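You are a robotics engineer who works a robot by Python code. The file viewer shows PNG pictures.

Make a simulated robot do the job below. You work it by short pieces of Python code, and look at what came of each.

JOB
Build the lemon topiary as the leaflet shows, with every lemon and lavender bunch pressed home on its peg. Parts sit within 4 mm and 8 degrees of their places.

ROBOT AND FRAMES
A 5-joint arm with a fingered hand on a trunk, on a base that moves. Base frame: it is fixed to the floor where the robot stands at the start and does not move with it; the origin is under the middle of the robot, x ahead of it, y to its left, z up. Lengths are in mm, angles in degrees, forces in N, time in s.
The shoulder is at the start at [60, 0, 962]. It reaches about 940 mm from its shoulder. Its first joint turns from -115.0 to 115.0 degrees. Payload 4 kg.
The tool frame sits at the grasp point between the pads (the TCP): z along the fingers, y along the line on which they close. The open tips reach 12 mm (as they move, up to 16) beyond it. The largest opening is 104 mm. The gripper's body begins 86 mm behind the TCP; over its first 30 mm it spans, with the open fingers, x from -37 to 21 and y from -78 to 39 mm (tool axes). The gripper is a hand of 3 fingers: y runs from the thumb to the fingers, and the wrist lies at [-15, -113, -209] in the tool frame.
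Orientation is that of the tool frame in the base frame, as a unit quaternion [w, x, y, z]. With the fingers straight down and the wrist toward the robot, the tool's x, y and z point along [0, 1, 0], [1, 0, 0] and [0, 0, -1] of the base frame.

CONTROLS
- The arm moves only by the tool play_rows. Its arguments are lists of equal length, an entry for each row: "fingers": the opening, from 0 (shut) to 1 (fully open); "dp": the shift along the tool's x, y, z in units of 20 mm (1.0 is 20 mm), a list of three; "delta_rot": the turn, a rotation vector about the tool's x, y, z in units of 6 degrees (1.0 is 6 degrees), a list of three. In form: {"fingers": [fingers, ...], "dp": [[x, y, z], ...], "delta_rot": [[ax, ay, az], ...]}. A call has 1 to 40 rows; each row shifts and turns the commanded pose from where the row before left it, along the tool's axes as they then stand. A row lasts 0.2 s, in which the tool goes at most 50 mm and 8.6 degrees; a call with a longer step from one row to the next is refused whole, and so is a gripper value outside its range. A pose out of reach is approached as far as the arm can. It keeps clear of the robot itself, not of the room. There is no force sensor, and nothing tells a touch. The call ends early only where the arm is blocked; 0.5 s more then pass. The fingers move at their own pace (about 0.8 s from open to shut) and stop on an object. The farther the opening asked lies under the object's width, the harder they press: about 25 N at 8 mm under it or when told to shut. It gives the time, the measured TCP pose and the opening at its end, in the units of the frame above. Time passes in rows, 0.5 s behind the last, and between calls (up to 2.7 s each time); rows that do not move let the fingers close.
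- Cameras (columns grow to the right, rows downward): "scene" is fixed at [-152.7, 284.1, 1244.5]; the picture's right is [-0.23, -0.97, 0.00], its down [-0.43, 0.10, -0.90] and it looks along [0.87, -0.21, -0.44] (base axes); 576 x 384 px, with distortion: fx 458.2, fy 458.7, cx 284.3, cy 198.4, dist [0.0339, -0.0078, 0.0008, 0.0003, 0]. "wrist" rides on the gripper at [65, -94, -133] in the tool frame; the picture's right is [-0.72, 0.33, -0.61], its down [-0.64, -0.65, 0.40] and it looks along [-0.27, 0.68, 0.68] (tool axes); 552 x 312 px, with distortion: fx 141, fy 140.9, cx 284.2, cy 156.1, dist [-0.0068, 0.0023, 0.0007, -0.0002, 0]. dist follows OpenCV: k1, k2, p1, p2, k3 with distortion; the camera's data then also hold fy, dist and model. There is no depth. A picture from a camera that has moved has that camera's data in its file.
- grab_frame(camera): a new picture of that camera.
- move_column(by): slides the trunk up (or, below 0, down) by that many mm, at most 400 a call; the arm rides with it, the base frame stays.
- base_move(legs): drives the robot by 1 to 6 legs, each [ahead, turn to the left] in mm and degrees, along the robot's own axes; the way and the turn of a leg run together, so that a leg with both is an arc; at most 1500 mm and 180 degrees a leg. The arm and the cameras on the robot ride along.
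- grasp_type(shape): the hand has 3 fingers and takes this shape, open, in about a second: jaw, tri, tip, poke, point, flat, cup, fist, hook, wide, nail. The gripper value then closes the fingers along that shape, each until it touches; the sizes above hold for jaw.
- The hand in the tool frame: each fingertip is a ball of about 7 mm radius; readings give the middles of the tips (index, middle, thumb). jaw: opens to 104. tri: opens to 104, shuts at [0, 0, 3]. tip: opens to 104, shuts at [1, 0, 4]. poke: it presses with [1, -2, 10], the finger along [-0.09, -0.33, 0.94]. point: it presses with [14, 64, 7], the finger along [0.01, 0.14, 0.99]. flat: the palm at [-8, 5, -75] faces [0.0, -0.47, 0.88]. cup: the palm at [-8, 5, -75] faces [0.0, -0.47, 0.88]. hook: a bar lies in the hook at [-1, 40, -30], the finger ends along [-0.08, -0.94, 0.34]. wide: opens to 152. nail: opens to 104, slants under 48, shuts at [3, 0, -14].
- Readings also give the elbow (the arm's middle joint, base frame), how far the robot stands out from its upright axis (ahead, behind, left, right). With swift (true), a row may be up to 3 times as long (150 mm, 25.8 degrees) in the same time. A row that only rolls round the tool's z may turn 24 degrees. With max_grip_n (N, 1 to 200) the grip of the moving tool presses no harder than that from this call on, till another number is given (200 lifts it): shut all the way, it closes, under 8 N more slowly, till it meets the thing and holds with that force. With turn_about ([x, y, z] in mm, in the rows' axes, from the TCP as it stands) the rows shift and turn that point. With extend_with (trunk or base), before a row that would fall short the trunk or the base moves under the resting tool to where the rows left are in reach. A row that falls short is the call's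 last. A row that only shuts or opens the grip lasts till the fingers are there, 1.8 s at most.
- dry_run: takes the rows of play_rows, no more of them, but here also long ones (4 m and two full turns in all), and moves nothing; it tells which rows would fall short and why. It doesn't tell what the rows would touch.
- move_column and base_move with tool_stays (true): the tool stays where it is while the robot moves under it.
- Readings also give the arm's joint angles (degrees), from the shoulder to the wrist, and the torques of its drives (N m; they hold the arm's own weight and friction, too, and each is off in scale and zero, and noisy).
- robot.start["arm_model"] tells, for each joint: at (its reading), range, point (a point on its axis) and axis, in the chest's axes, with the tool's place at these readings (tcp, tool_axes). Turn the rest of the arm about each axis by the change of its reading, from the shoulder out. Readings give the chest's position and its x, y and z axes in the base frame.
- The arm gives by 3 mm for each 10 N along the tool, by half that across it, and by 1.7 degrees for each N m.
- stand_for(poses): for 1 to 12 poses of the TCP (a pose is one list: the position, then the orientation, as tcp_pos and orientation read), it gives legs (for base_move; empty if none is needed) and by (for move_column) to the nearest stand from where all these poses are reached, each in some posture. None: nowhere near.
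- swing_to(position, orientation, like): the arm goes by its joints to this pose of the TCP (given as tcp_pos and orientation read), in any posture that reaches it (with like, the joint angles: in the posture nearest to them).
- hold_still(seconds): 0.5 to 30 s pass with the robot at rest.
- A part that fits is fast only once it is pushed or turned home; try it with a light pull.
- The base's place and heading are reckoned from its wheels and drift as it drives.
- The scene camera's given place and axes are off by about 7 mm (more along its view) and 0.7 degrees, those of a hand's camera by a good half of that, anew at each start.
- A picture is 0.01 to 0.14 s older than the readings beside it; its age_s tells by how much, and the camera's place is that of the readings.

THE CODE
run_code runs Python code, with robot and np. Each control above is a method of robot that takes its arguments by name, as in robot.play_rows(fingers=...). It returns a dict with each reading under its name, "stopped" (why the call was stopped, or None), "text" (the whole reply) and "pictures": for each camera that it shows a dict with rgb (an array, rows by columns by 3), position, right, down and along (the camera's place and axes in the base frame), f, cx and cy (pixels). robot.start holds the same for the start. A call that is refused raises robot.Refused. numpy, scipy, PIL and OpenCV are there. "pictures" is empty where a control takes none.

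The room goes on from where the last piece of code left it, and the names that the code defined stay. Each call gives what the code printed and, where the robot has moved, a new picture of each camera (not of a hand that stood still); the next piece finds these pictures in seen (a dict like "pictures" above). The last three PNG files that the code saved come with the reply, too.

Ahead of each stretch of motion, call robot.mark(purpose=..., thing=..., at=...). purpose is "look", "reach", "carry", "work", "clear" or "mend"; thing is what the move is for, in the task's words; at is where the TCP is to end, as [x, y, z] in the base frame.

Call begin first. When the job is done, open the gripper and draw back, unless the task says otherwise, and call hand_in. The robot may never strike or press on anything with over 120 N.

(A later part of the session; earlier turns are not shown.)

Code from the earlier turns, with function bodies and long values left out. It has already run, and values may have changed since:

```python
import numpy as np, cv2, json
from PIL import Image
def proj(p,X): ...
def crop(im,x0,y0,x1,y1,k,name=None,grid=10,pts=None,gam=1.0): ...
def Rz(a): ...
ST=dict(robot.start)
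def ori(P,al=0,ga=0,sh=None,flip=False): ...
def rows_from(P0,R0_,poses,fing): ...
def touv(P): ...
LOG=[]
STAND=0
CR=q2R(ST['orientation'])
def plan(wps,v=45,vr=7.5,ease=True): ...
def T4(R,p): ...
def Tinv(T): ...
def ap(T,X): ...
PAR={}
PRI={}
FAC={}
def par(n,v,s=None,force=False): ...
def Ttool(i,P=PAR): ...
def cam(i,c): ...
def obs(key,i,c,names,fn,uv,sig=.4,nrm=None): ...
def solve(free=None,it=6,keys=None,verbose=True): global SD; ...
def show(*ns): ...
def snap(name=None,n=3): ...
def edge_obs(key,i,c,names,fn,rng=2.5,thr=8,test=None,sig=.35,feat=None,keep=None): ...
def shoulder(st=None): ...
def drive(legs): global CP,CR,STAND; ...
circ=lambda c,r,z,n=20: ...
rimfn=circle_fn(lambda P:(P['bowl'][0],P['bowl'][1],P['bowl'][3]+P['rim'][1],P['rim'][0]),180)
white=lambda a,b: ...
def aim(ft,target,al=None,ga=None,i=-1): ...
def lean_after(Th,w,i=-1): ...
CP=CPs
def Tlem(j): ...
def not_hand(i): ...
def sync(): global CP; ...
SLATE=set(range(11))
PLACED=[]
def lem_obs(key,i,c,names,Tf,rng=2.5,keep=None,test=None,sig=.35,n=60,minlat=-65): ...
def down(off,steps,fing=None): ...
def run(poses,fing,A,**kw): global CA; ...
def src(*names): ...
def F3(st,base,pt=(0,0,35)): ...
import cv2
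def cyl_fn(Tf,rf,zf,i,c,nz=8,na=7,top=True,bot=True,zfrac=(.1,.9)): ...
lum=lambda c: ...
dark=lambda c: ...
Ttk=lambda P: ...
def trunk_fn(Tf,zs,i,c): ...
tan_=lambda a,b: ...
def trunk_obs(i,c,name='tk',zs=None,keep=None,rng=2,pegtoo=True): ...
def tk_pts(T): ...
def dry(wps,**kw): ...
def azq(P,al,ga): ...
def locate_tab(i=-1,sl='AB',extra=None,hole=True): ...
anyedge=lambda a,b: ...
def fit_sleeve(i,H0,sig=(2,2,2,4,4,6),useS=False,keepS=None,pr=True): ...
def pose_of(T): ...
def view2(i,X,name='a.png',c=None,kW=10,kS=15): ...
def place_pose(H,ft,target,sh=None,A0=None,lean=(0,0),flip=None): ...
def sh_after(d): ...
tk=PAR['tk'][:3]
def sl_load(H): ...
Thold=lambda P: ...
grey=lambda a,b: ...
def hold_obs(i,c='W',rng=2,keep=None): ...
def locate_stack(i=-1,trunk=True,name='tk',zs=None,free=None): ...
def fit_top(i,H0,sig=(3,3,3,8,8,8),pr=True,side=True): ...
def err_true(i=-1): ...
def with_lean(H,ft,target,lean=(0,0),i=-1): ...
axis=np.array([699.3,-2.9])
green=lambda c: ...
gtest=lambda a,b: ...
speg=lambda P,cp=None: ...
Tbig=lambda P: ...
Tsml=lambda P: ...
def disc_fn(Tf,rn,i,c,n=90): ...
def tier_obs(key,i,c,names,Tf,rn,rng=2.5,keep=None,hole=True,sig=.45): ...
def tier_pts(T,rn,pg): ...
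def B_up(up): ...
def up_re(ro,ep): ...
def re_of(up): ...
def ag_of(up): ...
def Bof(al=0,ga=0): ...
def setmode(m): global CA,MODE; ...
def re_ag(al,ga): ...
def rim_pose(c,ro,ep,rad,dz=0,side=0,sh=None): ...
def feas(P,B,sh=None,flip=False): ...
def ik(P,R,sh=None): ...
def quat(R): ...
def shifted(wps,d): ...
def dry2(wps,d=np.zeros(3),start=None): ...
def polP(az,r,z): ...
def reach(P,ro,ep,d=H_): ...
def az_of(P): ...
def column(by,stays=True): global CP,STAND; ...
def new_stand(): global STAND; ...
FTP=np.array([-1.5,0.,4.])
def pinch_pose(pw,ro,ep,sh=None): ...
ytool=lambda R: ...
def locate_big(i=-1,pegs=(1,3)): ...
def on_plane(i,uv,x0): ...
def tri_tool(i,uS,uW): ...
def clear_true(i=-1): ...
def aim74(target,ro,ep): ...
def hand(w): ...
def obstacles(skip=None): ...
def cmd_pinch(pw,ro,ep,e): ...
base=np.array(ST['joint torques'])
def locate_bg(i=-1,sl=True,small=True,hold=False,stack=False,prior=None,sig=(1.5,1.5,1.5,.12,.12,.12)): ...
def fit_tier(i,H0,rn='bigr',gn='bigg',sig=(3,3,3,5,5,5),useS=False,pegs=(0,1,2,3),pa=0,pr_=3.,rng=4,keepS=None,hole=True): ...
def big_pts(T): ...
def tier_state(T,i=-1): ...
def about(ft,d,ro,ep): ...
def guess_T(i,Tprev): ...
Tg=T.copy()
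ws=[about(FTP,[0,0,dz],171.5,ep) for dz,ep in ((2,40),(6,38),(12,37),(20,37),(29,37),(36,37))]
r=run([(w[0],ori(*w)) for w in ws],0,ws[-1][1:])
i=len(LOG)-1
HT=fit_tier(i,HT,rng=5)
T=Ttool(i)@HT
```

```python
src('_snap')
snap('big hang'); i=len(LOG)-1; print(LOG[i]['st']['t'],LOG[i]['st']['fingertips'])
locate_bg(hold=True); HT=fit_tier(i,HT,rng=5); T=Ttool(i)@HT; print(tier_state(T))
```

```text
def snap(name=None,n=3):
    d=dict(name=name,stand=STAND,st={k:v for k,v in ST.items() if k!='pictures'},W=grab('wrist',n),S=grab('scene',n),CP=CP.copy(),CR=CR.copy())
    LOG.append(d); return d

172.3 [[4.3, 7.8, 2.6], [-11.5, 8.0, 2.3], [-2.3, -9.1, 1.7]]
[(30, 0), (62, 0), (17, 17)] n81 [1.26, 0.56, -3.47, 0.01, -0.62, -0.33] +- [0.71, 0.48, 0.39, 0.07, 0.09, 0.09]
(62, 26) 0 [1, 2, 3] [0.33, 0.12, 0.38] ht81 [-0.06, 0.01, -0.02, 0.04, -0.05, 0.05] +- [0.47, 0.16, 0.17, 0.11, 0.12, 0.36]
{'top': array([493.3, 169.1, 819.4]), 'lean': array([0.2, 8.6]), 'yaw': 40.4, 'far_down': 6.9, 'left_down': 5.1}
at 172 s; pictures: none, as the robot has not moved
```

```python
az=az_of(CP); r0=np.linalg.norm((CP-shoulder())[:2]); print(az,r0)
wps=[(polP(az,r0+8,860),171.8,32),(polP(az-1,r0+45,950),171.8,29.5),(polP(az-2,478,1056),171.8,29.5)]
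ps,A=plan(wps,v=30); print(len(ps),[ik(*p)['d'] for p in ps]); t=robot.dry_run(**rows_from(CP,CR,ps,[0]*len(ps)))['text']; print(t[:200])
if t.startswith('every'):
    r=run(ps,0,A); print(r['fingertips']); snap('big high'); i=len(LOG)-1
    par('n%d'%i,PAR['n%d'%(i-1)],[1.5,1.5,1.5,.12,.12,.12],force=True)
    HT=fit_tier(i,HT,rng=6); T=Ttool(i)@HT; print(tier_state(T)); view2(i,big_pts(T),c=T[:3,3]-[0,0,15],kW=6,kS=6)
```

```text
103.14942112403207 384.0761365691483
10 [453, 438, 421, 405, 389, 374, 360, 348, 339, 337]
every row is in reach
fingertips at the last pose, as now bent (base frame): [[526.0, 179.0, 1050.0], [515.0, 189.0, 1048.0], [518.0, 182.0, 1065.0]]
t 174.7 stop None tcp [ 518.6  178.9 1055.4] err [-1.4 -1.5 -0.6] rot err [0.42, -0.04, -0.01] w 5.8 q [-102.5, 61.3, 0.0, 134.9, 0.0, -76.9, 172.1] chest [138.7, -94.3, 1360.1]
[[4.3, 7.8, 2.6], [-10.6, 6.7, 2.0], [0.0, -9.3, 1.9]]
(69, 28) 0 [2, 3] [0.32, 0.17, 0.22] ht82 [0.86, 1.47, -2.83, 3.45, 2.33, 2.09] +- [0.45, 0.16, 0.16, 0.11, 0.11, 0.42]
{'top': array([ 570.7,  220.3, 1057.9]), 'lean': array([-0.5,  2. ]), 'yaw': 39.8, 'far_down': 1.2, 'left_down': 1.7}
at 175 s; pictures: scene, wrist, a.png
```

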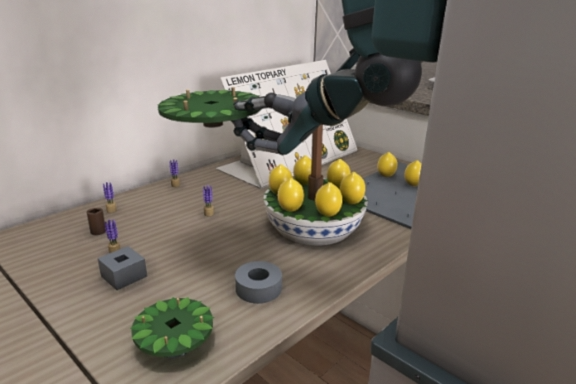

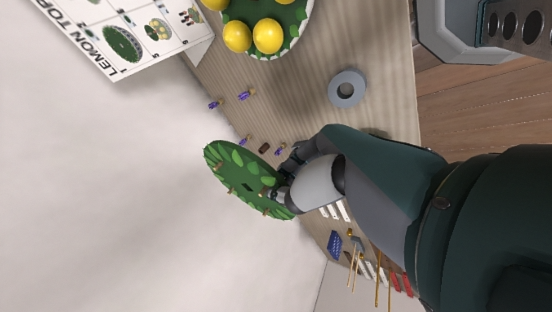

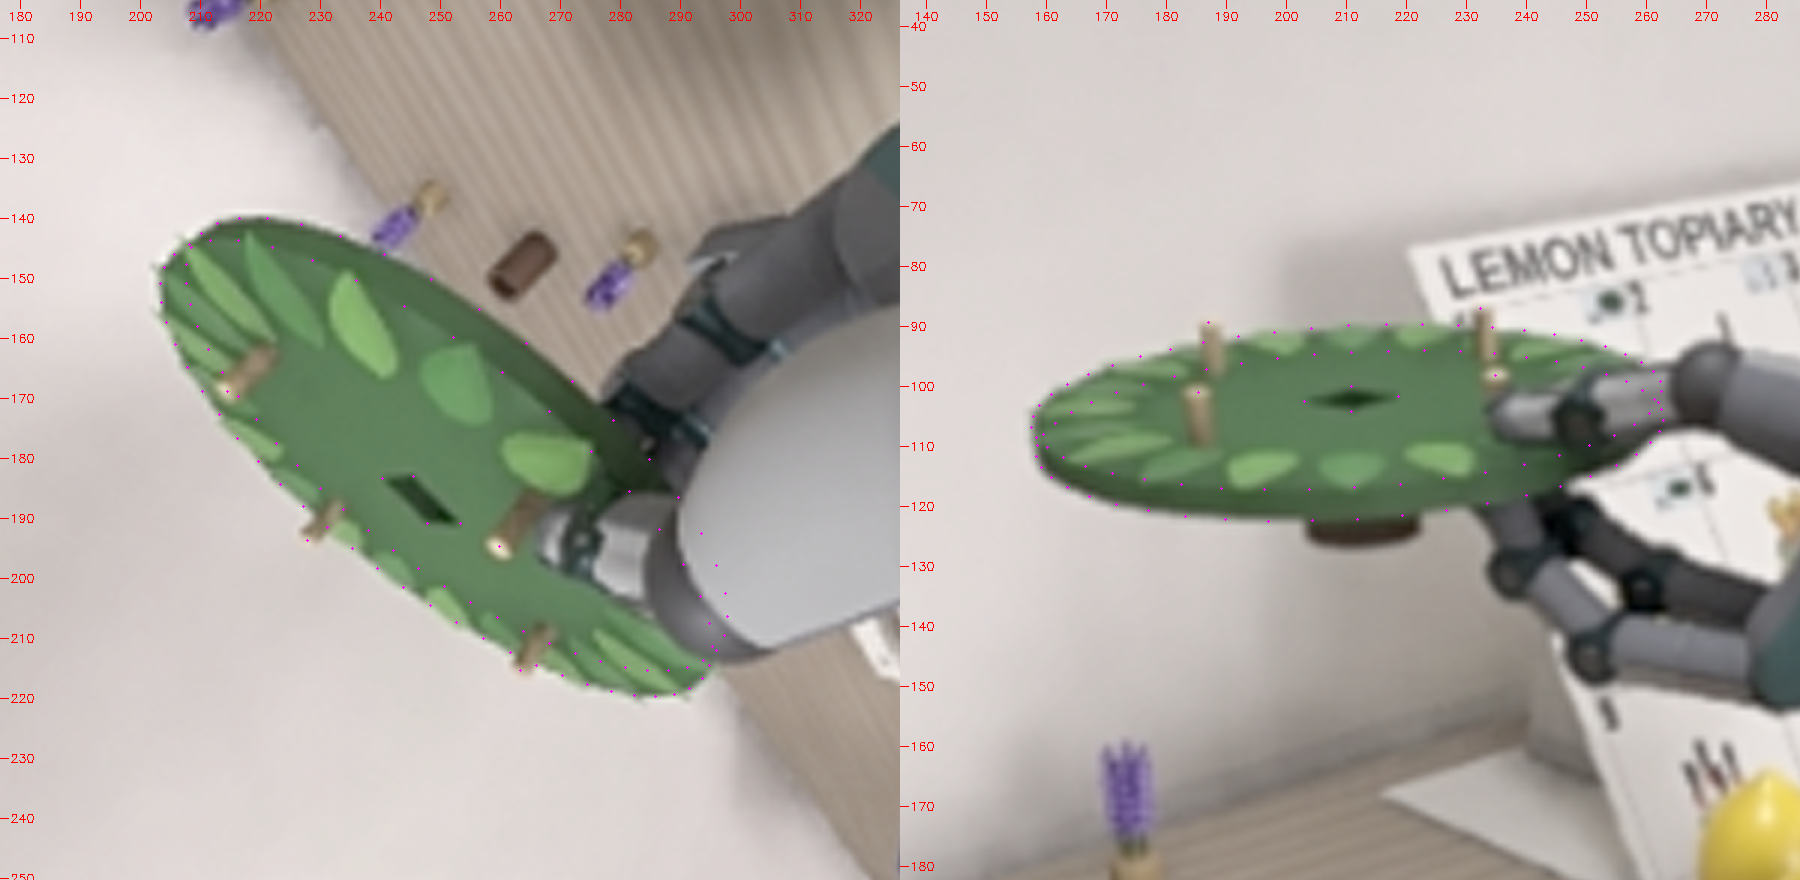

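```python
i=len(LOG)-1; HT=fit_tier(i,HT,rng=2.5,useS=True,sig=(1,1,1,1,1,1)); T=Ttool(i)@HT; print(tier_state(T))
par('hub',[15.,35.],[2,6],force=True); par('hubo',[0,0,0],[1.5,1.5,.01],force=True)
Th=lambda P:T4(np.eye(3),P['hubo'])@T
hubtest=lambda a,b:lum(a)<75 and lum(b)>110
for it in range(3):
    n=edge_obs('hub',i,'S',['hub','hubo'],cyl_fn(Th,lambda P:P['hub'][0],lambda P:(-P['hub'][1],-P['hub'][1]+4),i,'S',nz=3,na=11,top=False),rng=4,thr=6,test=hubtest,feat=dark,sig=.3); solve(['hub','hubo'],verbose=False)
print(n); show('hub','hubo'); FAC.pop(('hub',i,'S'))
HUBL=PAR['hub'][1]
for d in (140,160,180,200):
    w,y=place_pose(HT,[0,0,-HUBL],tk+[0,0,24],sh_after(d)); print(d,w,round(y,1),ik(w[0],feas(w[0],Bof(*w[1:]),sh_after(d)),sh_after(d)))
print(touv(T[:3,3]))
# trunk now
for j in (72,73): print(trunk_obs(j,'W',zs=np.linspace(-120,-5,22)))
print(trunk_obs(80,'S',zs=np.linspace(-120,-5,22)))
for k in list(FAC):
    if k[0] in('tk','tkp','tkt','tks') and k[1]<70: FAC.pop(k)
PRI['tk']=(PAR['tk'].copy(),np.array([3,3,.01,1,1,4.])); obs('tkf',80,'S',['tk'],lambda P,cp:ap(Ttk(P),[[0,0,-210]]),proj(cam(80,'S'),np.r_[axis,785.5]),.3); solve(['tk']); show('tk')
```

```text
(69, 27) (70, 0) [2, 3] [0.37, 0.42, 0.17, 0.2] ht82 [-0.68, -0.17, 0.14, 0.1, 0.14, 0.17] +- [0.24, 0.11, 0.08, 0.07, 0.07, 0.37]
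{'top': array([ 570.3,  219.7, 1058.1]), 'lean': array([-0.3,  2. ]), 'yaw': 40.0, 'far_down': 1.3, 'left_down': 1.5}
16
hub [15.53, 36.05] +- [0.22, 0.48]
hubo [0.03, 0.68, -0.0] +- [1.49, 0.23, 0.01]
140 (array([ 636.9,  -34. , 1050.7]), np.float64(173.54866095048905), np.float64(27.997149983223167)) 26.3 {'q1': 90, 'q2': 64, 'q4': 137, 'q6': -83, 'r': 230, 'd': 326}
160 (array([ 638. ,  -36.4, 1050.7]), np.float64(173.54866095048908), np.float64(27.997149983223146)) 28.5 {'q1': 92, 'q2': 64, 'q4': 137, 'q6': -83, 'r': 230, 'd': 326}
180 (array([ 639.2,  -38.7, 1050.7]), np.float64(173.54866095048905), np.float64(27.997149983223153)) 30.7 {'q1': 94, 'q2': 64, 'q4': 137, 'q6': -83, 'r': 230, 'd': 326}
200 (array([ 640.4,  -40.9, 1050.7]), np.float64(173.54866095048908), np.float64(27.99714998322321)) 32.8 {'q1': 97, 'q2': 64, 'q4': 136, 'q6': -83, 'r': 231, 'd': 327}
[ 600.3 -114.8]
(43, 6)
(40, 6)
(42, 9)
solved 6 params, rms 0.99 n 148
tk [701.82, -1.52, 995.5, -0.42, 0.89, 34.91] +- [0.29, 0.09, 0.01, 0.07, 0.22, 0.91]
at 175 s; pictures: none, as the robot has not moved
```

```python
drive([(195,0)]); sync(); snap('stand 4'); i=len(LOG)-1; print(ST['fingertips'])
def hide_disc(H,R=88):
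    def mk(i):
        p=cam(i,'W'); q=proj(p,ap(Ttool(i)@H,np.vstack([circ([0,0],R,6,40),circ([0,0],R,-12,40),circ([0,0],20,-40,10)]))); hull=cv2.convexHull(q.astype(np.float32))
        return lambda u:np.array([cv2.pointPolygonTest(hull,(float(a),float(b)),False)<0 for a,b in u])
    return mk
HIDE=hide_disc(HT)
n0=PAR['n%d'%(i-1)].copy()
def locate_free(i,free,prior,sig,rng0=6):
    i=i%len(LOG); kp0=not_hand(i); par('n%d'%i,prior,sig,force=True); hd=HIDE(i) if HIDE else (lambda u:np.ones(len(u),bool)); kp=lambda u,X:kp0(u,X)&hd(u); cp=cam(i,'W')['position']
    for it in range(4):
        rg=rng0 if it==0 else (3 if it==1 else 1.6)
        o=[edge_obs('rim',i,'W',['bowl','rim'],rimfn,test=white,rng=rg,keep=lambda u,X:kp(u,X)&(((X[:,:2]-PAR['bowl'][:2])/112*(cp-X)[:,:2]).sum(1)<.05*(cp-X)[:,2]),sig=.4)]
        o.append([lem_obs('pl%d'%k,i,'W',[],lambda P,c=c:T4(np.eye(3),c),keep=kp,rng=rg,sig=.6,minlat=-45) for k,c in enumerate(PLACED)])
        o.append([lem_obs('lem%d'%k,i,'W',['L%d'%k,'lz'],Tlem(k),keep=kp,rng=rg,sig=.6) for k in SLATE])
        solve(['n%d'%i]+free,verbose=False)
    print(o,end=' '); show('n%d'%i,*free)
locate_free(i,['b%d'%STAND],n0,[1,1,2,.25,.25,.05])
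HT=fit_tier(i,HT,rng=5); T=Ttool(i)@HT; print(tier_state(T),'hub - trunk',ap(T,[0,0,-HUBL])-PAR['tk'][:3])
def hub_pts(T): return ap(T,circ([0,0],15.5,-HUBL,16))
view2(i,np.vstack([big_pts(T),hub_pts(T),tk_pts(Ttk(PAR))]),c=T[:3,3]-[0,20,35],kW=4,kS=6)
```

```text
t 176.3 stop None tcp [ 617.3   22.1 1056.7] err [-1.1 -0.7  1. ] rot err [0.34, -0.13, -0.03] w 5.8 q [-102.5, 61.2, 0.0, 134.9, 0.0, -76.9, 172.1] chest [240.0, -255.8, 1359.8]
base [ 240.  -255.8  -57.6] [239.5, -258.3, -57.8] None
sync [-0.5 -2.2  1. ]
[[4.3, 7.8, 2.6], [-10.6, 6.7, 2.0], [0.0, -9.3, 1.9]]
[15, [60, 51, 54, 33, 60, 60], [0, 0, 0, 0, 0]] n83 [1.28, 0.36, -3.38, 0.35, -0.54, -0.31] +- [0.99, 0.41, 1.94, 0.15, 0.24, 0.05]
b4 [-2.9, 2.98, -0.13] +- [1.54, 1.71, 0.26]
(69, 27) 0 [2, 3] [0.3, 0.13, 0.2] ht83 [0.53, 0.15, 0.1, -0.15, -0.28, 0.14] +- [0.45, 0.15, 0.14, 0.11, 0.11, 0.41]
{'top': array([ 666.3,   63.3, 1060. ]), 'lean': array([-0.9,  1.7]), 'yaw': 40.3, 'far_down': 0.7, 'left_down': 1.8} hub - trunk [-35.   63.8  28.4]
at 176 s; pictures: scene, wrist, a.png
```

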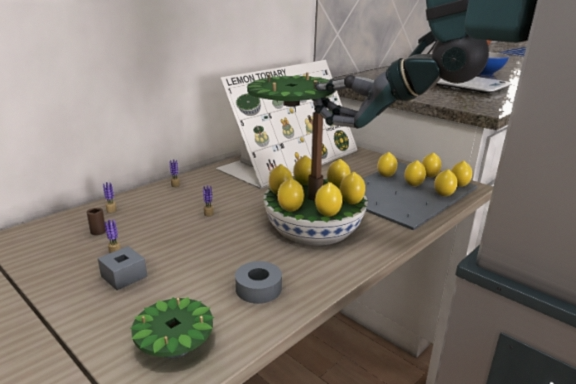

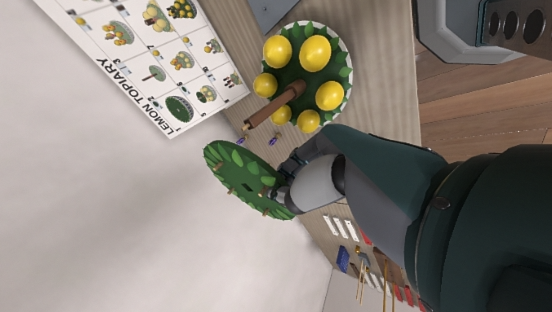

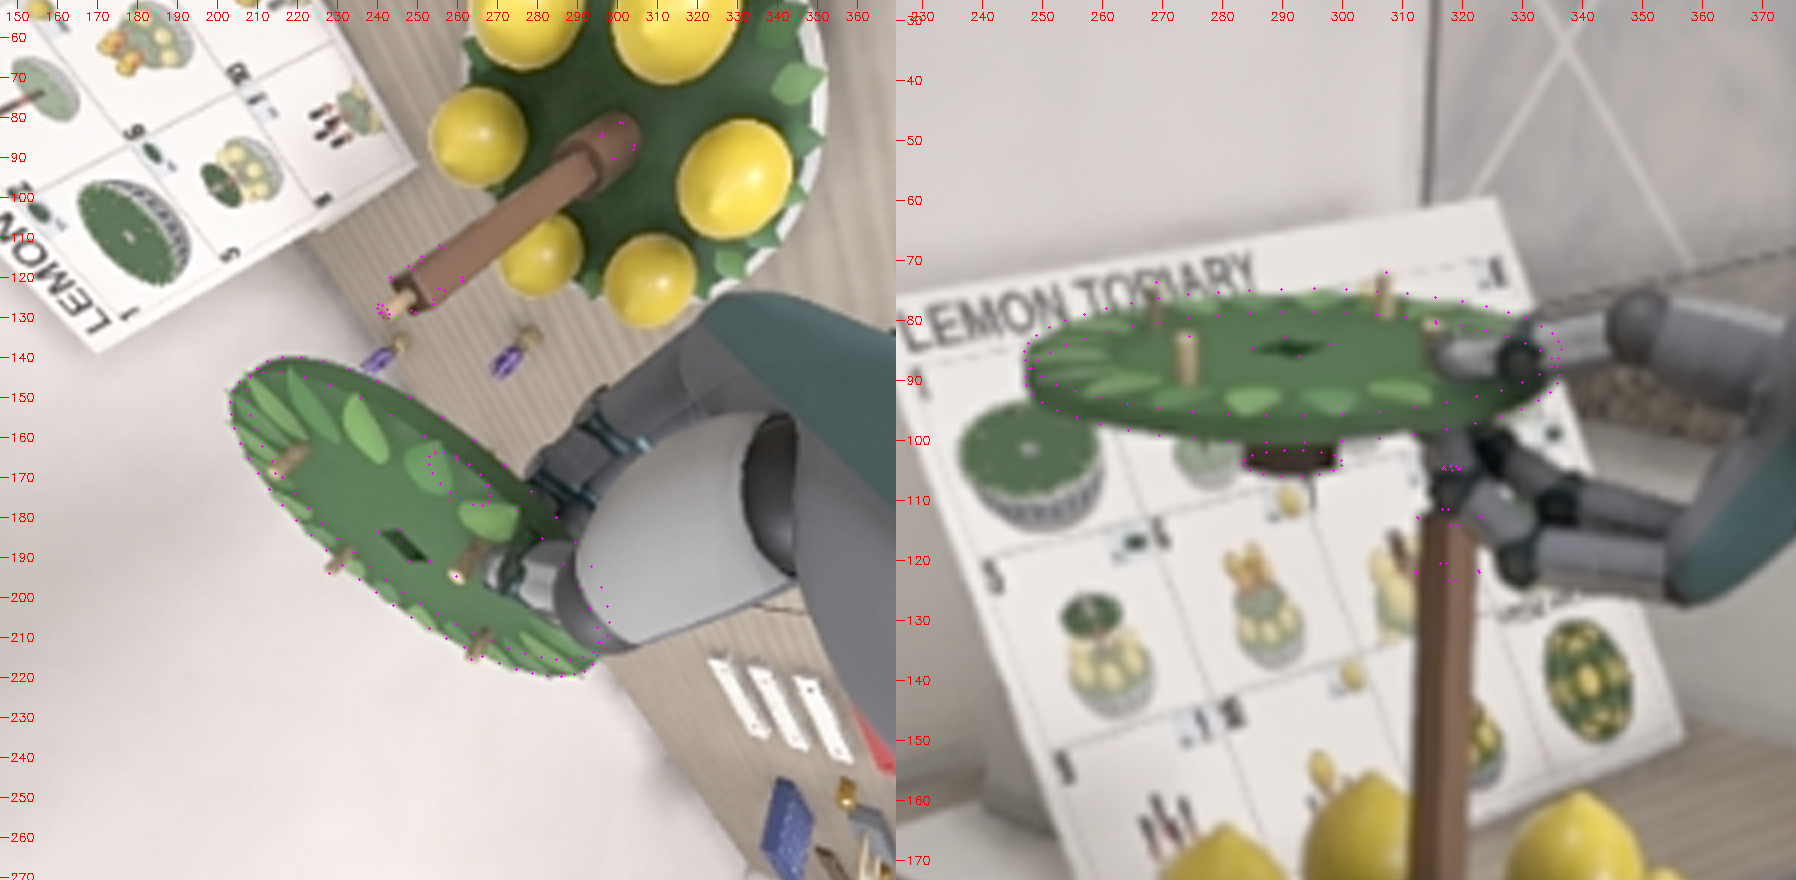

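```python
i=83
PRI['tk']=(np.array([699.3,-2.8,995.5,0,0,33.]),np.array([5,5,1.5,1.5,1.5,4.]))
tb2=lambda a,b: a[0]>a[1]*1.15 and a[0]>a[2]*1.25 and np.abs(a-b).max()>14 and lum(a)<150
for it in range(3):
    n=edge_obs('tk',i,'W',['tk','tkw'],trunk_fn(Ttk,np.linspace(-125,-6,24),i,'W'),rng=3 if it==0 else 1.6,thr=5,test=tb2,sig=.4)
    solve(['tk'],verbose=False)
print(n); show('tk')
o=[]
for j,c,k in((83,'W',16),(73,'W',10),(82,'W',10),(78,'S',20)):
    p=cam(j,c); q=proj(p,PAR['tk'][:3])[0]; hw=400//k
    o.append(crop(p,int(q[0])-hw,int(q[1])-hw,int(q[0])+hw,int(q[1])+hw,k,pts=proj(p,tk_pts(Ttk(PAR))),gam=.7)[:800,:800])
Image.fromarray(np.vstack([np.hstack(o[:2]),np.hstack(o[2:])])).save('a.png')
```

```text
48
tk [700.81, -1.65, 995.9, -0.39, 0.73, 32.44] +- [0.25, 0.09, 0.69, 0.08, 0.2, 0.63]
at 176 s; pictures: a.png
```

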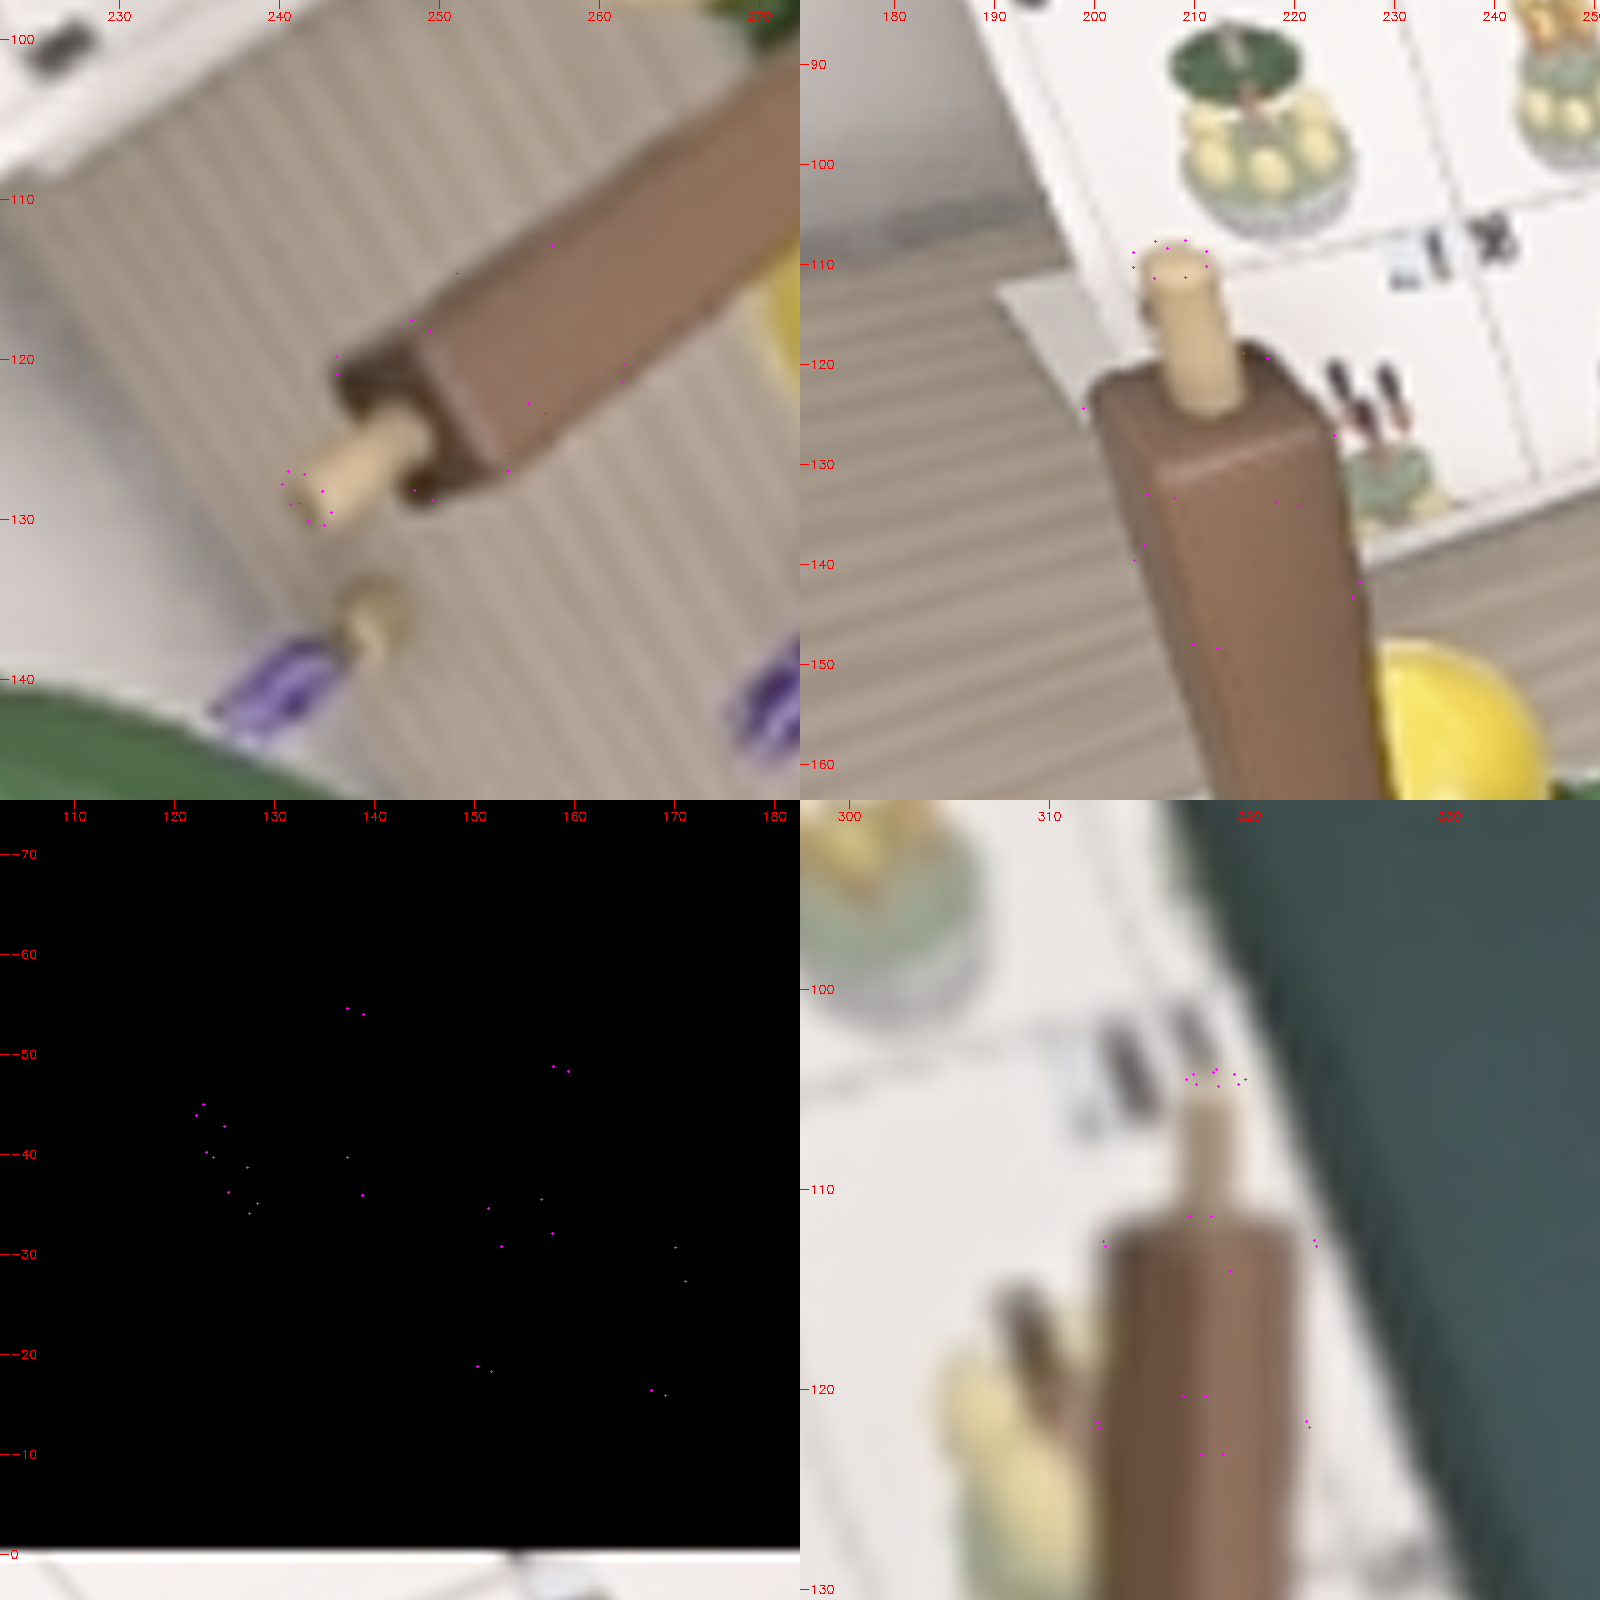

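```python
tk=PAR['tk'][:3]-[.5,.1,.3]; hb=ap(HT,[0,0,-HUBL])
w=aim(hb,tk+[0,0,21],171.8,28.8); print(w,lean_after(HT,w),ik(w[0],ori(*w)))
wps=[((CP+w[0])/2*[1,1,0]+[0,0,CP[2]-1],171.8,29.1),w]
ps,A=plan(wps,v=22); t=robot.dry_run(**rows_from(CP,CR,ps,[0]*len(ps)))['text']; print(len(ps),t[:100])
def big_look(name,kW=6,kS=9,rng=3):
    global HT,T,HIDE
    snap(name); i=len(LOG)-1; HT=fit_tier(i,HT,rng=rng) ; HIDE=hide_disc(HT); locate_free(i,[],PAR['n%d'%(i-1)].copy(),[1,1,1,.12,.12,.1],rng0=3)
    T=Ttool(i)@HT; print(tier_state(T),'hub - trunk',ap(T,[0,0,-HUBL])-tk,ST['fingertips'],F3(ST,base,(0,0,4))[0])
    view2(i,np.vstack([big_pts(T),hub_pts(T),tk_pts(Ttk(PAR))]),c=T[:3,3]-[0,0,35],kW=kW,kS=kS)
if t.startswith('every'):
    r=run(ps,0,A); base=np.array(r['joint torques']); big_look('big over trunk')
```

```text
(array([ 646.3,  -36. , 1048.5]), 171.8, 28.8) (array([-1.2,  1.3]), np.float64(32.636449153278114)) {'q1': 95, 'q2': 64, 'q4': 136, 'q6': -81, 'r': 238, 'd': 331}
5 every row is in reach
fingertips at the last pose, as now bent (base frame): [[653.0, -37.0, 1041.0]
t 177.8 stop None tcp [ 646.8  -34.1 1047.4] err [ 0.5  1.9 -1.1] rot err [0.2, -0.24, 0.16] w 5.8 q [-95.0, 64.2, 0.0, 135.4, 0.0, -81.0, 171.9] chest [240.5, -256.3, 1359.8]
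(65, 27) 0 [2, 3] [0.36, 0.12, 0.25] ht84 [-0.33, 0.12, 0.33, -0.67, -0.39, -0.31] +- [0.51, 0.17, 0.17, 0.12, 0.11, 0.43]
[0, [60, 0, 51, 0, 0, 60], [0, 0, 0, 0, 0]] n84 [0.73, 0.72, -3.98, 0.35, -0.53, -0.29] +- [0.37, 0.58, 0.43, 0.1, 0.09, 0.09]
{'top': array([ 699.4,   -0.4, 1051.1]), 'lean': array([-2. ,  1.9]), 'yaw': 32.5, 'far_down': -0.2, 'left_down': 2.8} hub - trunk [ 0.4  0.2 19.4] [[4.3, 7.8, 2.6], [-10.9, 7.8, 2.1], [0.0, -9.3, 1.9]] [0. 0. 0.]
at 178 s; pictures: scene, wrist, a.png
```

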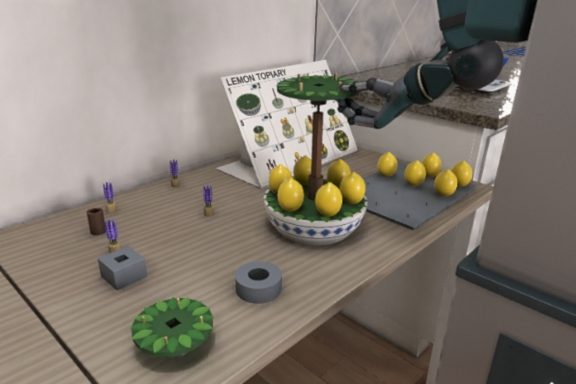

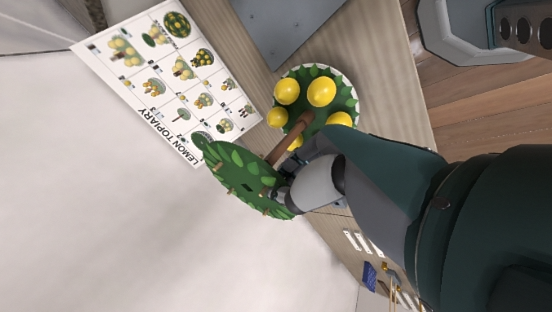

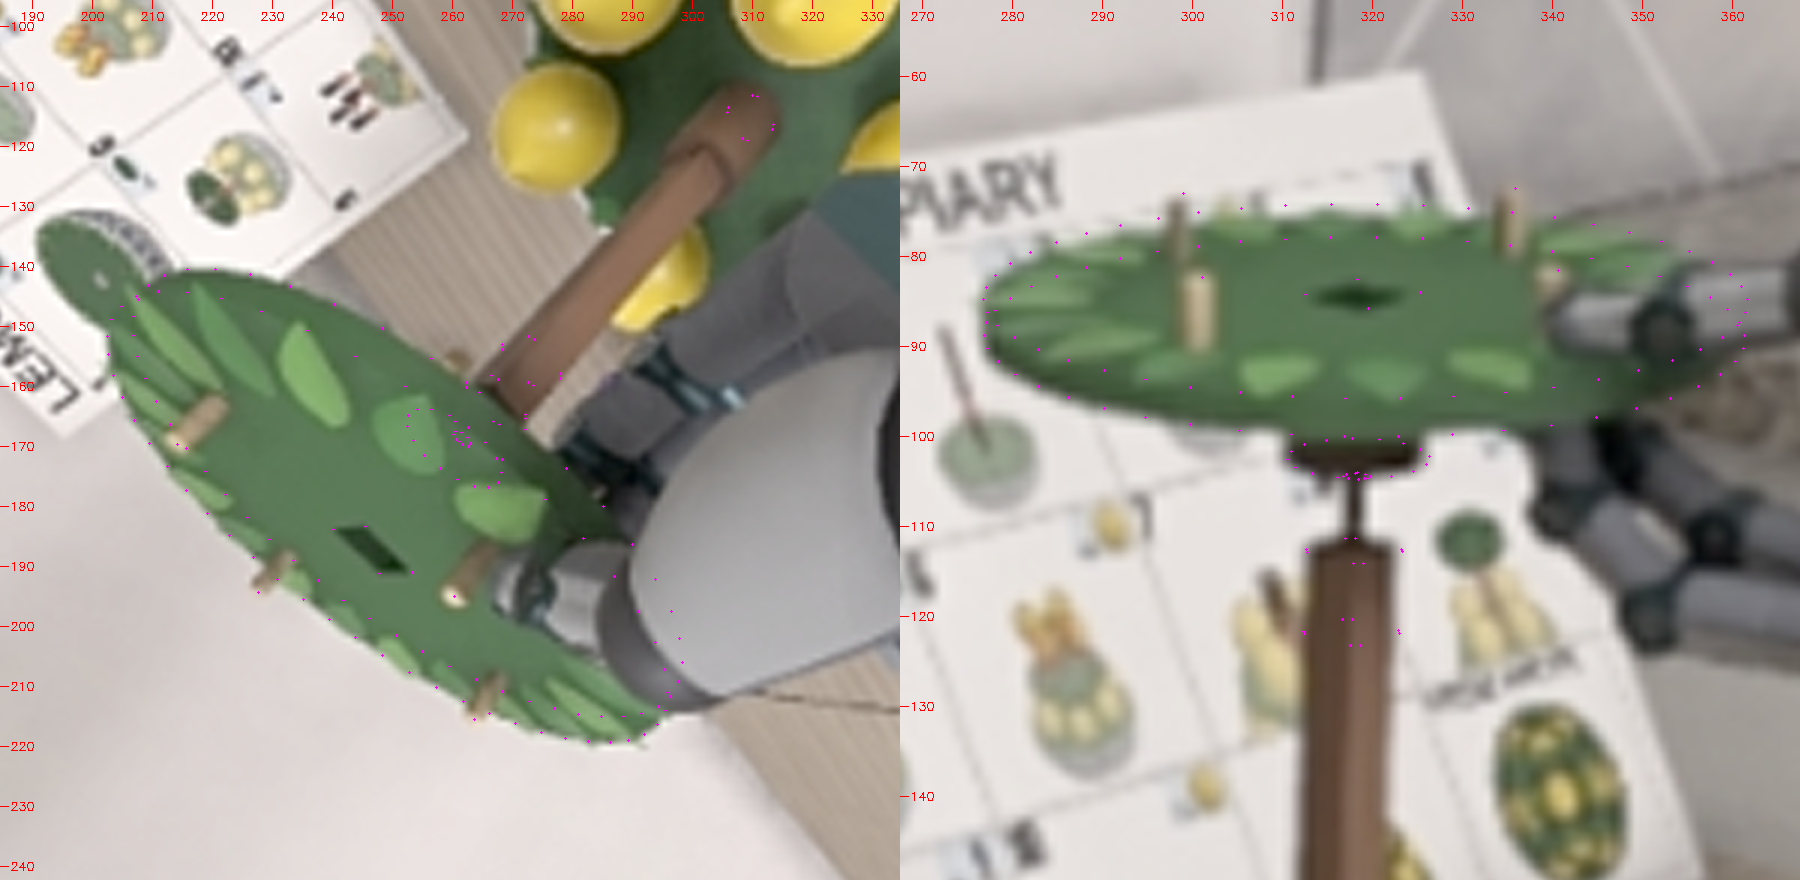

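```python
robot.mark(purpose='work',thing='big tier down the trunk',at=(CP-[0,0,157]).tolist())
r=down([-.3,.1],[5,11,15,18,21,24,27]); big_look('big entered')
```

```text
t 179.5 stop None tcp [ 646.   -36.  1020.4] err [-0.  -0.1 -1.1] rot err [0.26, -0.09, 0.05] w 5.8 q [-95.1, 69.3, 0.0, 131.9, 0.0, -82.6, 171.9] chest [240.6, -256.4, 1359.8]
(62, 26) 0 [2, 3] [0.33, 0.1, 0.19] ht85 [0.06, -0.01, -0.05, -0.07, 0.1, -0.05] +- [0.53, 0.18, 0.18, 0.12, 0.11, 0.42]
[0, [60, 0, 48, 0, 0, 60], [0, 0, 0, 0, 0]] n85 [0.46, 0.09, -2.15, 0.45, -0.5, -0.28] +- [0.33, 0.53, 0.4, 0.11, 0.09, 0.09]
{'top': array([ 699.7,   -0.6, 1025. ]), 'lean': array([-1.9,  1.9]), 'yaw': 32.5, 'far_down': -0.1, 'left_down': 2.7} hub - trunk [ 0.6 -0.1 -6.6] [[4.3, 7.8, 2.6], [-10.9, 7.8, 2.1], [0.0, -9.3, 1.9]] [-0.7 -0.7  0.1]
at 180 s; pictures: scene, wrist, a.png
```

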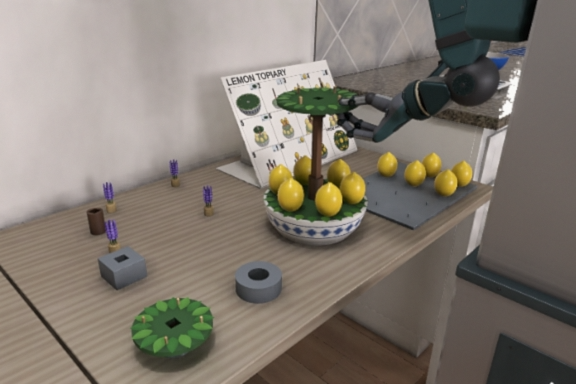

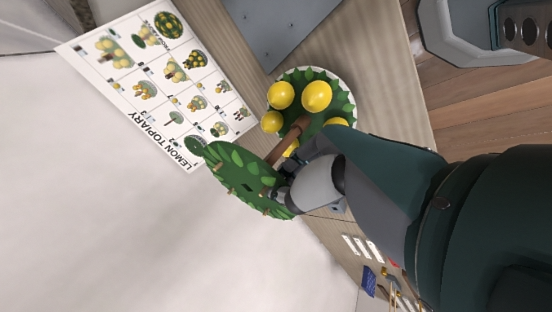

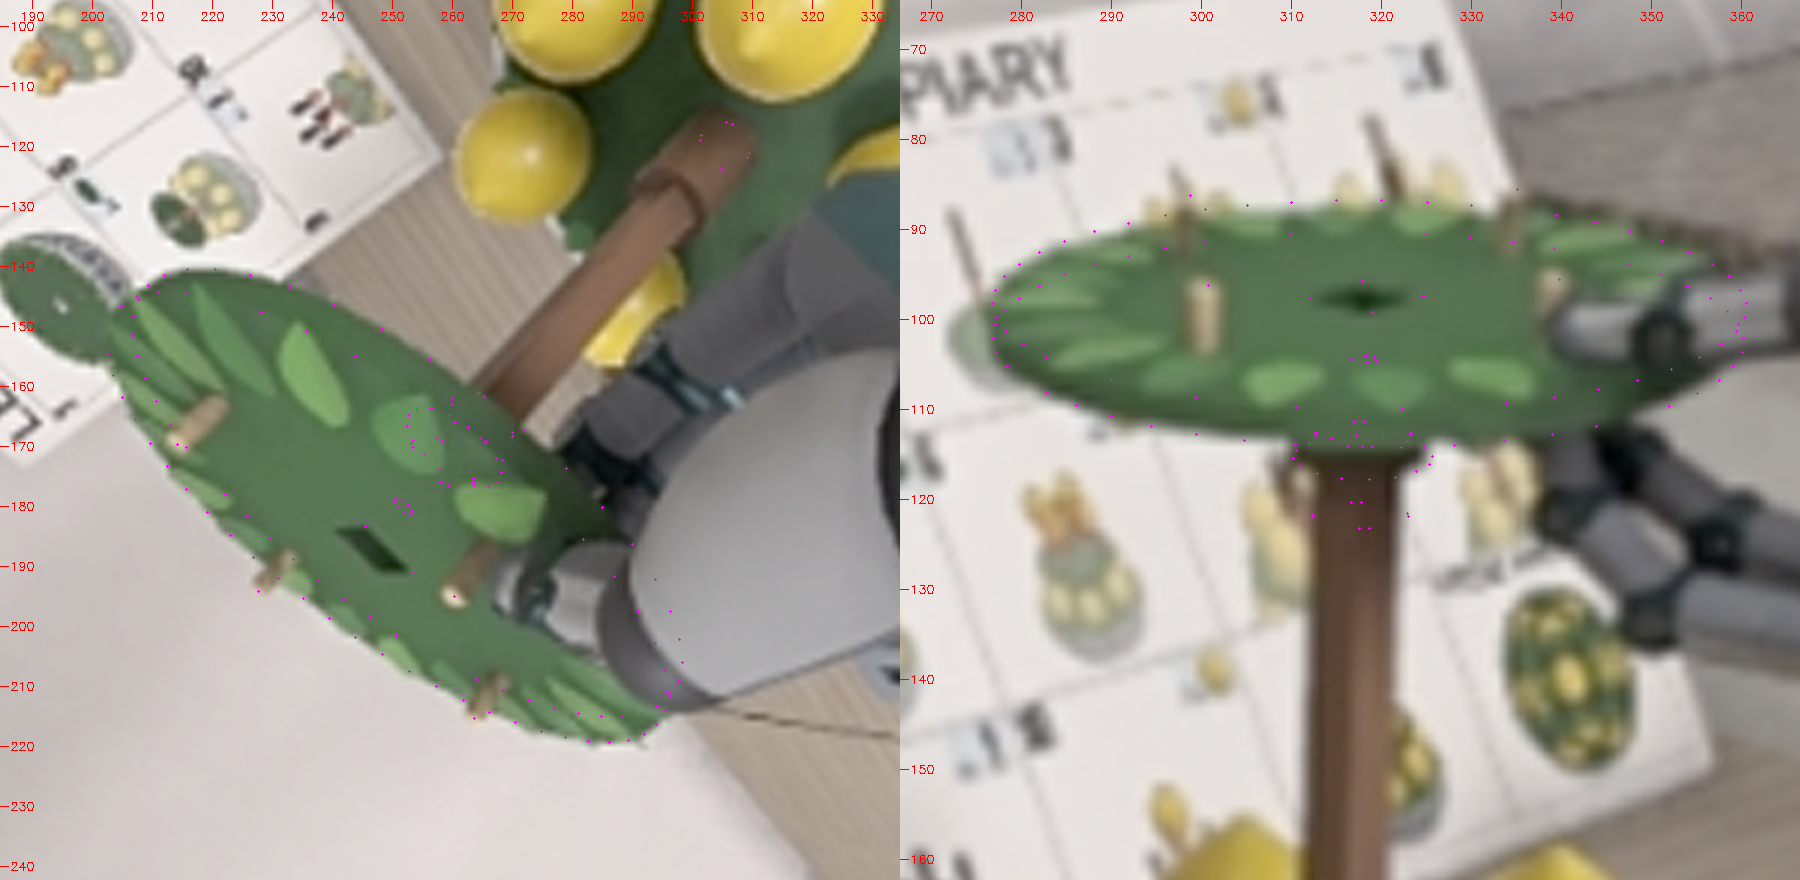

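```python
r=down([-.5,-.2],[5,12,19,26,32,36]); big_look('big through')
```

```text
t 181.2 stop None tcp [642.2 -34.5 991.9] err [-3.3  1.6  6.4] rot err [0.84, -0.98, 0.11] w 4.8 q [-95.2, 75.3, 0.0, 127.2, 0.0, -84.7, 172.0] chest [239.0, -259.8, 1361.0]
(30, 5) 0 [] [0.96, 0.58] ht86 [-5.82, -1.42, 8.54, -2.98, -0.01, -1.13] +- [1.62, 0.25, 0.29, 0.39, 0.34, 4.22]
[0, [50, 0, 43, 0, 0, 60], [0, 0, 0, 0, 0]] n86 [1.04, 0.67, -2.33, 0.43, -0.5, -0.3] +- [0.29, 0.49, 0.37, 0.11, 0.09, 0.09]
{'top': array([ 692.4,   -4.4, 1006. ]), 'lean': array([-4.3,  3.8]), 'yaw': 31.5, 'far_down': -0.5, 'left_down': 5.7} hub - trunk [ -5.2  -5.1 -25.5] [[3.1, -1.1, -0.2], [-10.9, 0.5, 0.0], [1.0, -18.8, 3.6]] [-10.4  -6.4  34.4]
at 181 s; pictures: scene, wrist, a.png
```

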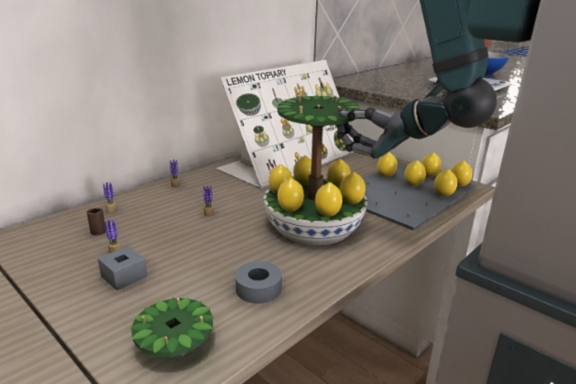

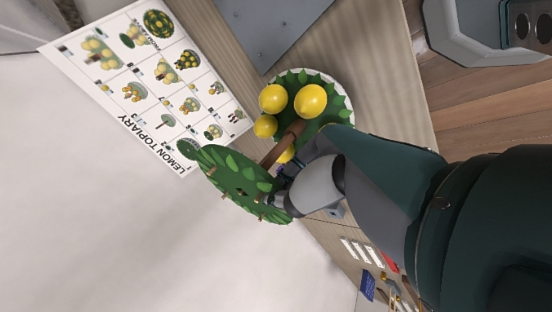

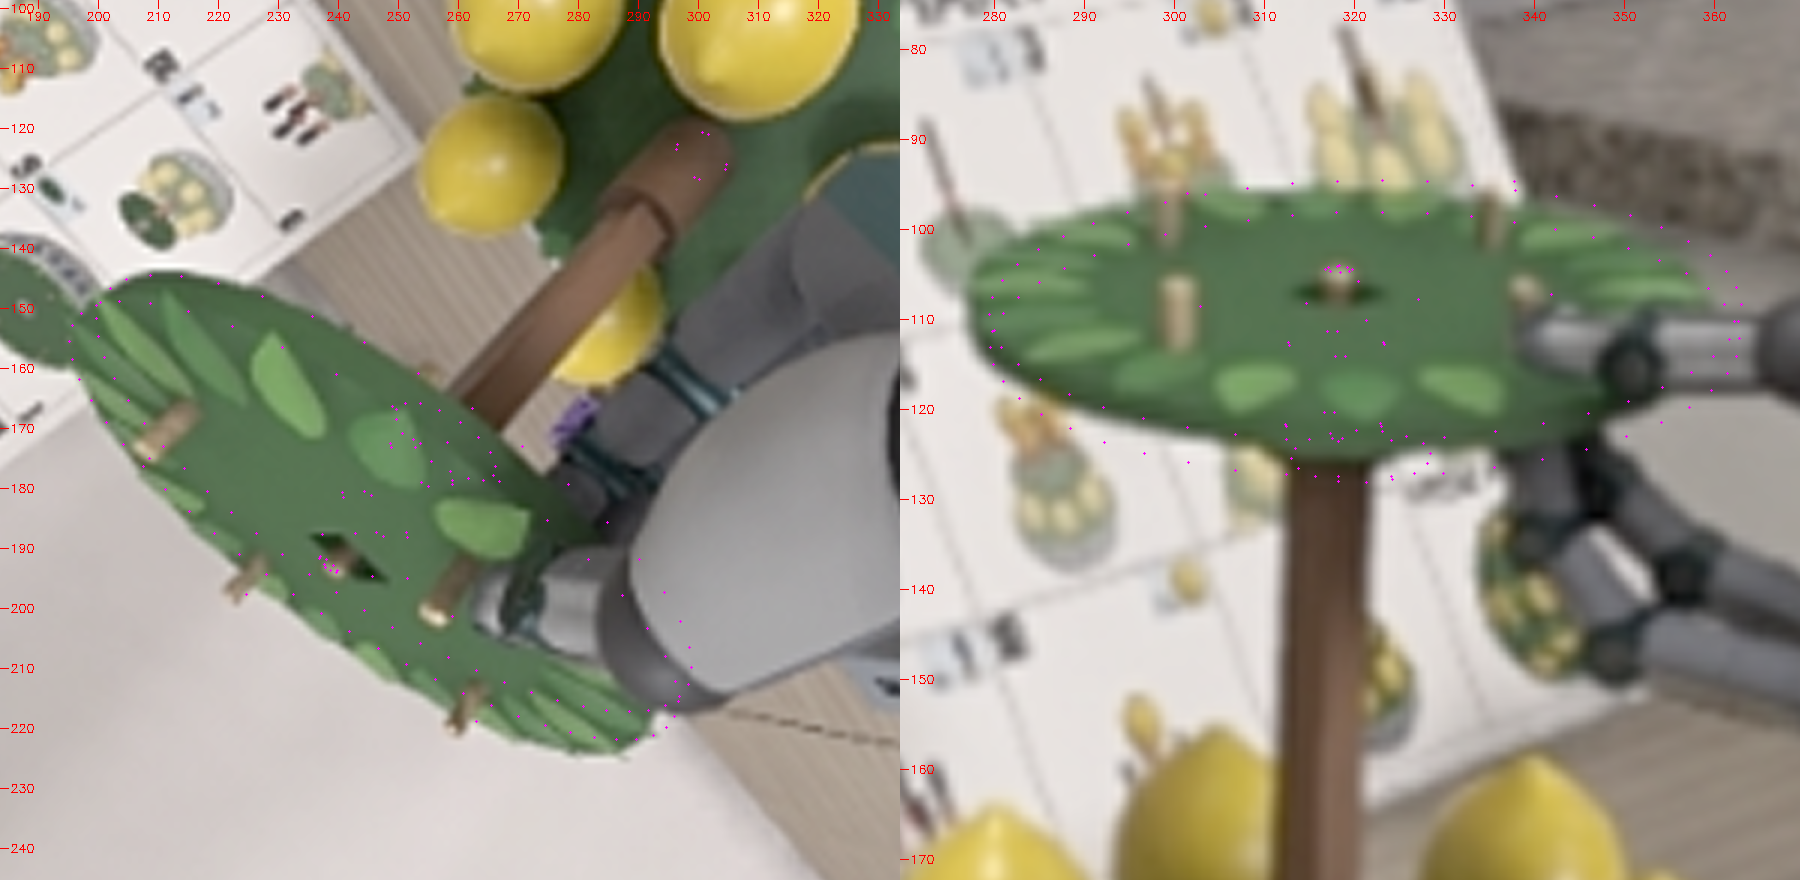

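```python
i=len(LOG)-1; Tg=T4(Rz(32.5),[699.5,-1.5,1005]); 
for k in range(2): HT=fit_tier(i,guess_T(i,Tg),rng=4,sig=(4,4,4,5,5,5)); Tg=Ttool(i)@HT
T=Tg; print(tier_state(T),'hub - trunk',ap(T,[0,0,-HUBL])-tk); F=ap(Tinv(T)@Ttool(i),np.array(ST['fingertips'])); print('tips in tier',F,np.hypot(F[:,0],F[:,1]))
F=ap(Tinv(Ttool(85)@Ttool(85)@np.linalg.inv(Ttool(85))@HT)@Ttool(85),np.array(LOG[85]['st']['fingertips']))
print('true err',err_true(),err_true(85))
view2(i,np.vstack([big_pts(T),hub_pts(T),tk_pts(Ttk(PAR))]),c=T[:3,3]-[0,0,15],kW=7,kS=9)
```

```text
(65, 27) 0 [2, 3] [0.33, 0.24, 0.11] ht86 [-1.71, 0.94, 2.31, -2.41, -2.65, -1.94] +- [0.42, 0.17, 0.13, 0.11, 0.1, 0.4]
(65, 27) 0 [2, 3] [0.33, 0.24, 0.11] ht86 [-0.03, -0.01, 0.01, -0.01, 0.0, 0.0] +- [0.42, 0.18, 0.14, 0.11, 0.1, 0.4]
{'top': array([ 697.5,   -1.7, 1007.3]), 'lean': array([-3.5,  0.7]), 'yaw': 30.6, 'far_down': -2.1, 'left_down': 2.9} hub - trunk [ -0.6  -0.3 -24.3]
tips in tier [[-67.7  -1.1 -11.7]
 [-70.   12.5 -14.4]
 [-66.9   2.7   6.1]] [67.7 71.1 67. ]
true err [-3.6 -1.8  5.5] [-1.5 -2.3 -1.9]
at 181 s; pictures: a.png
```

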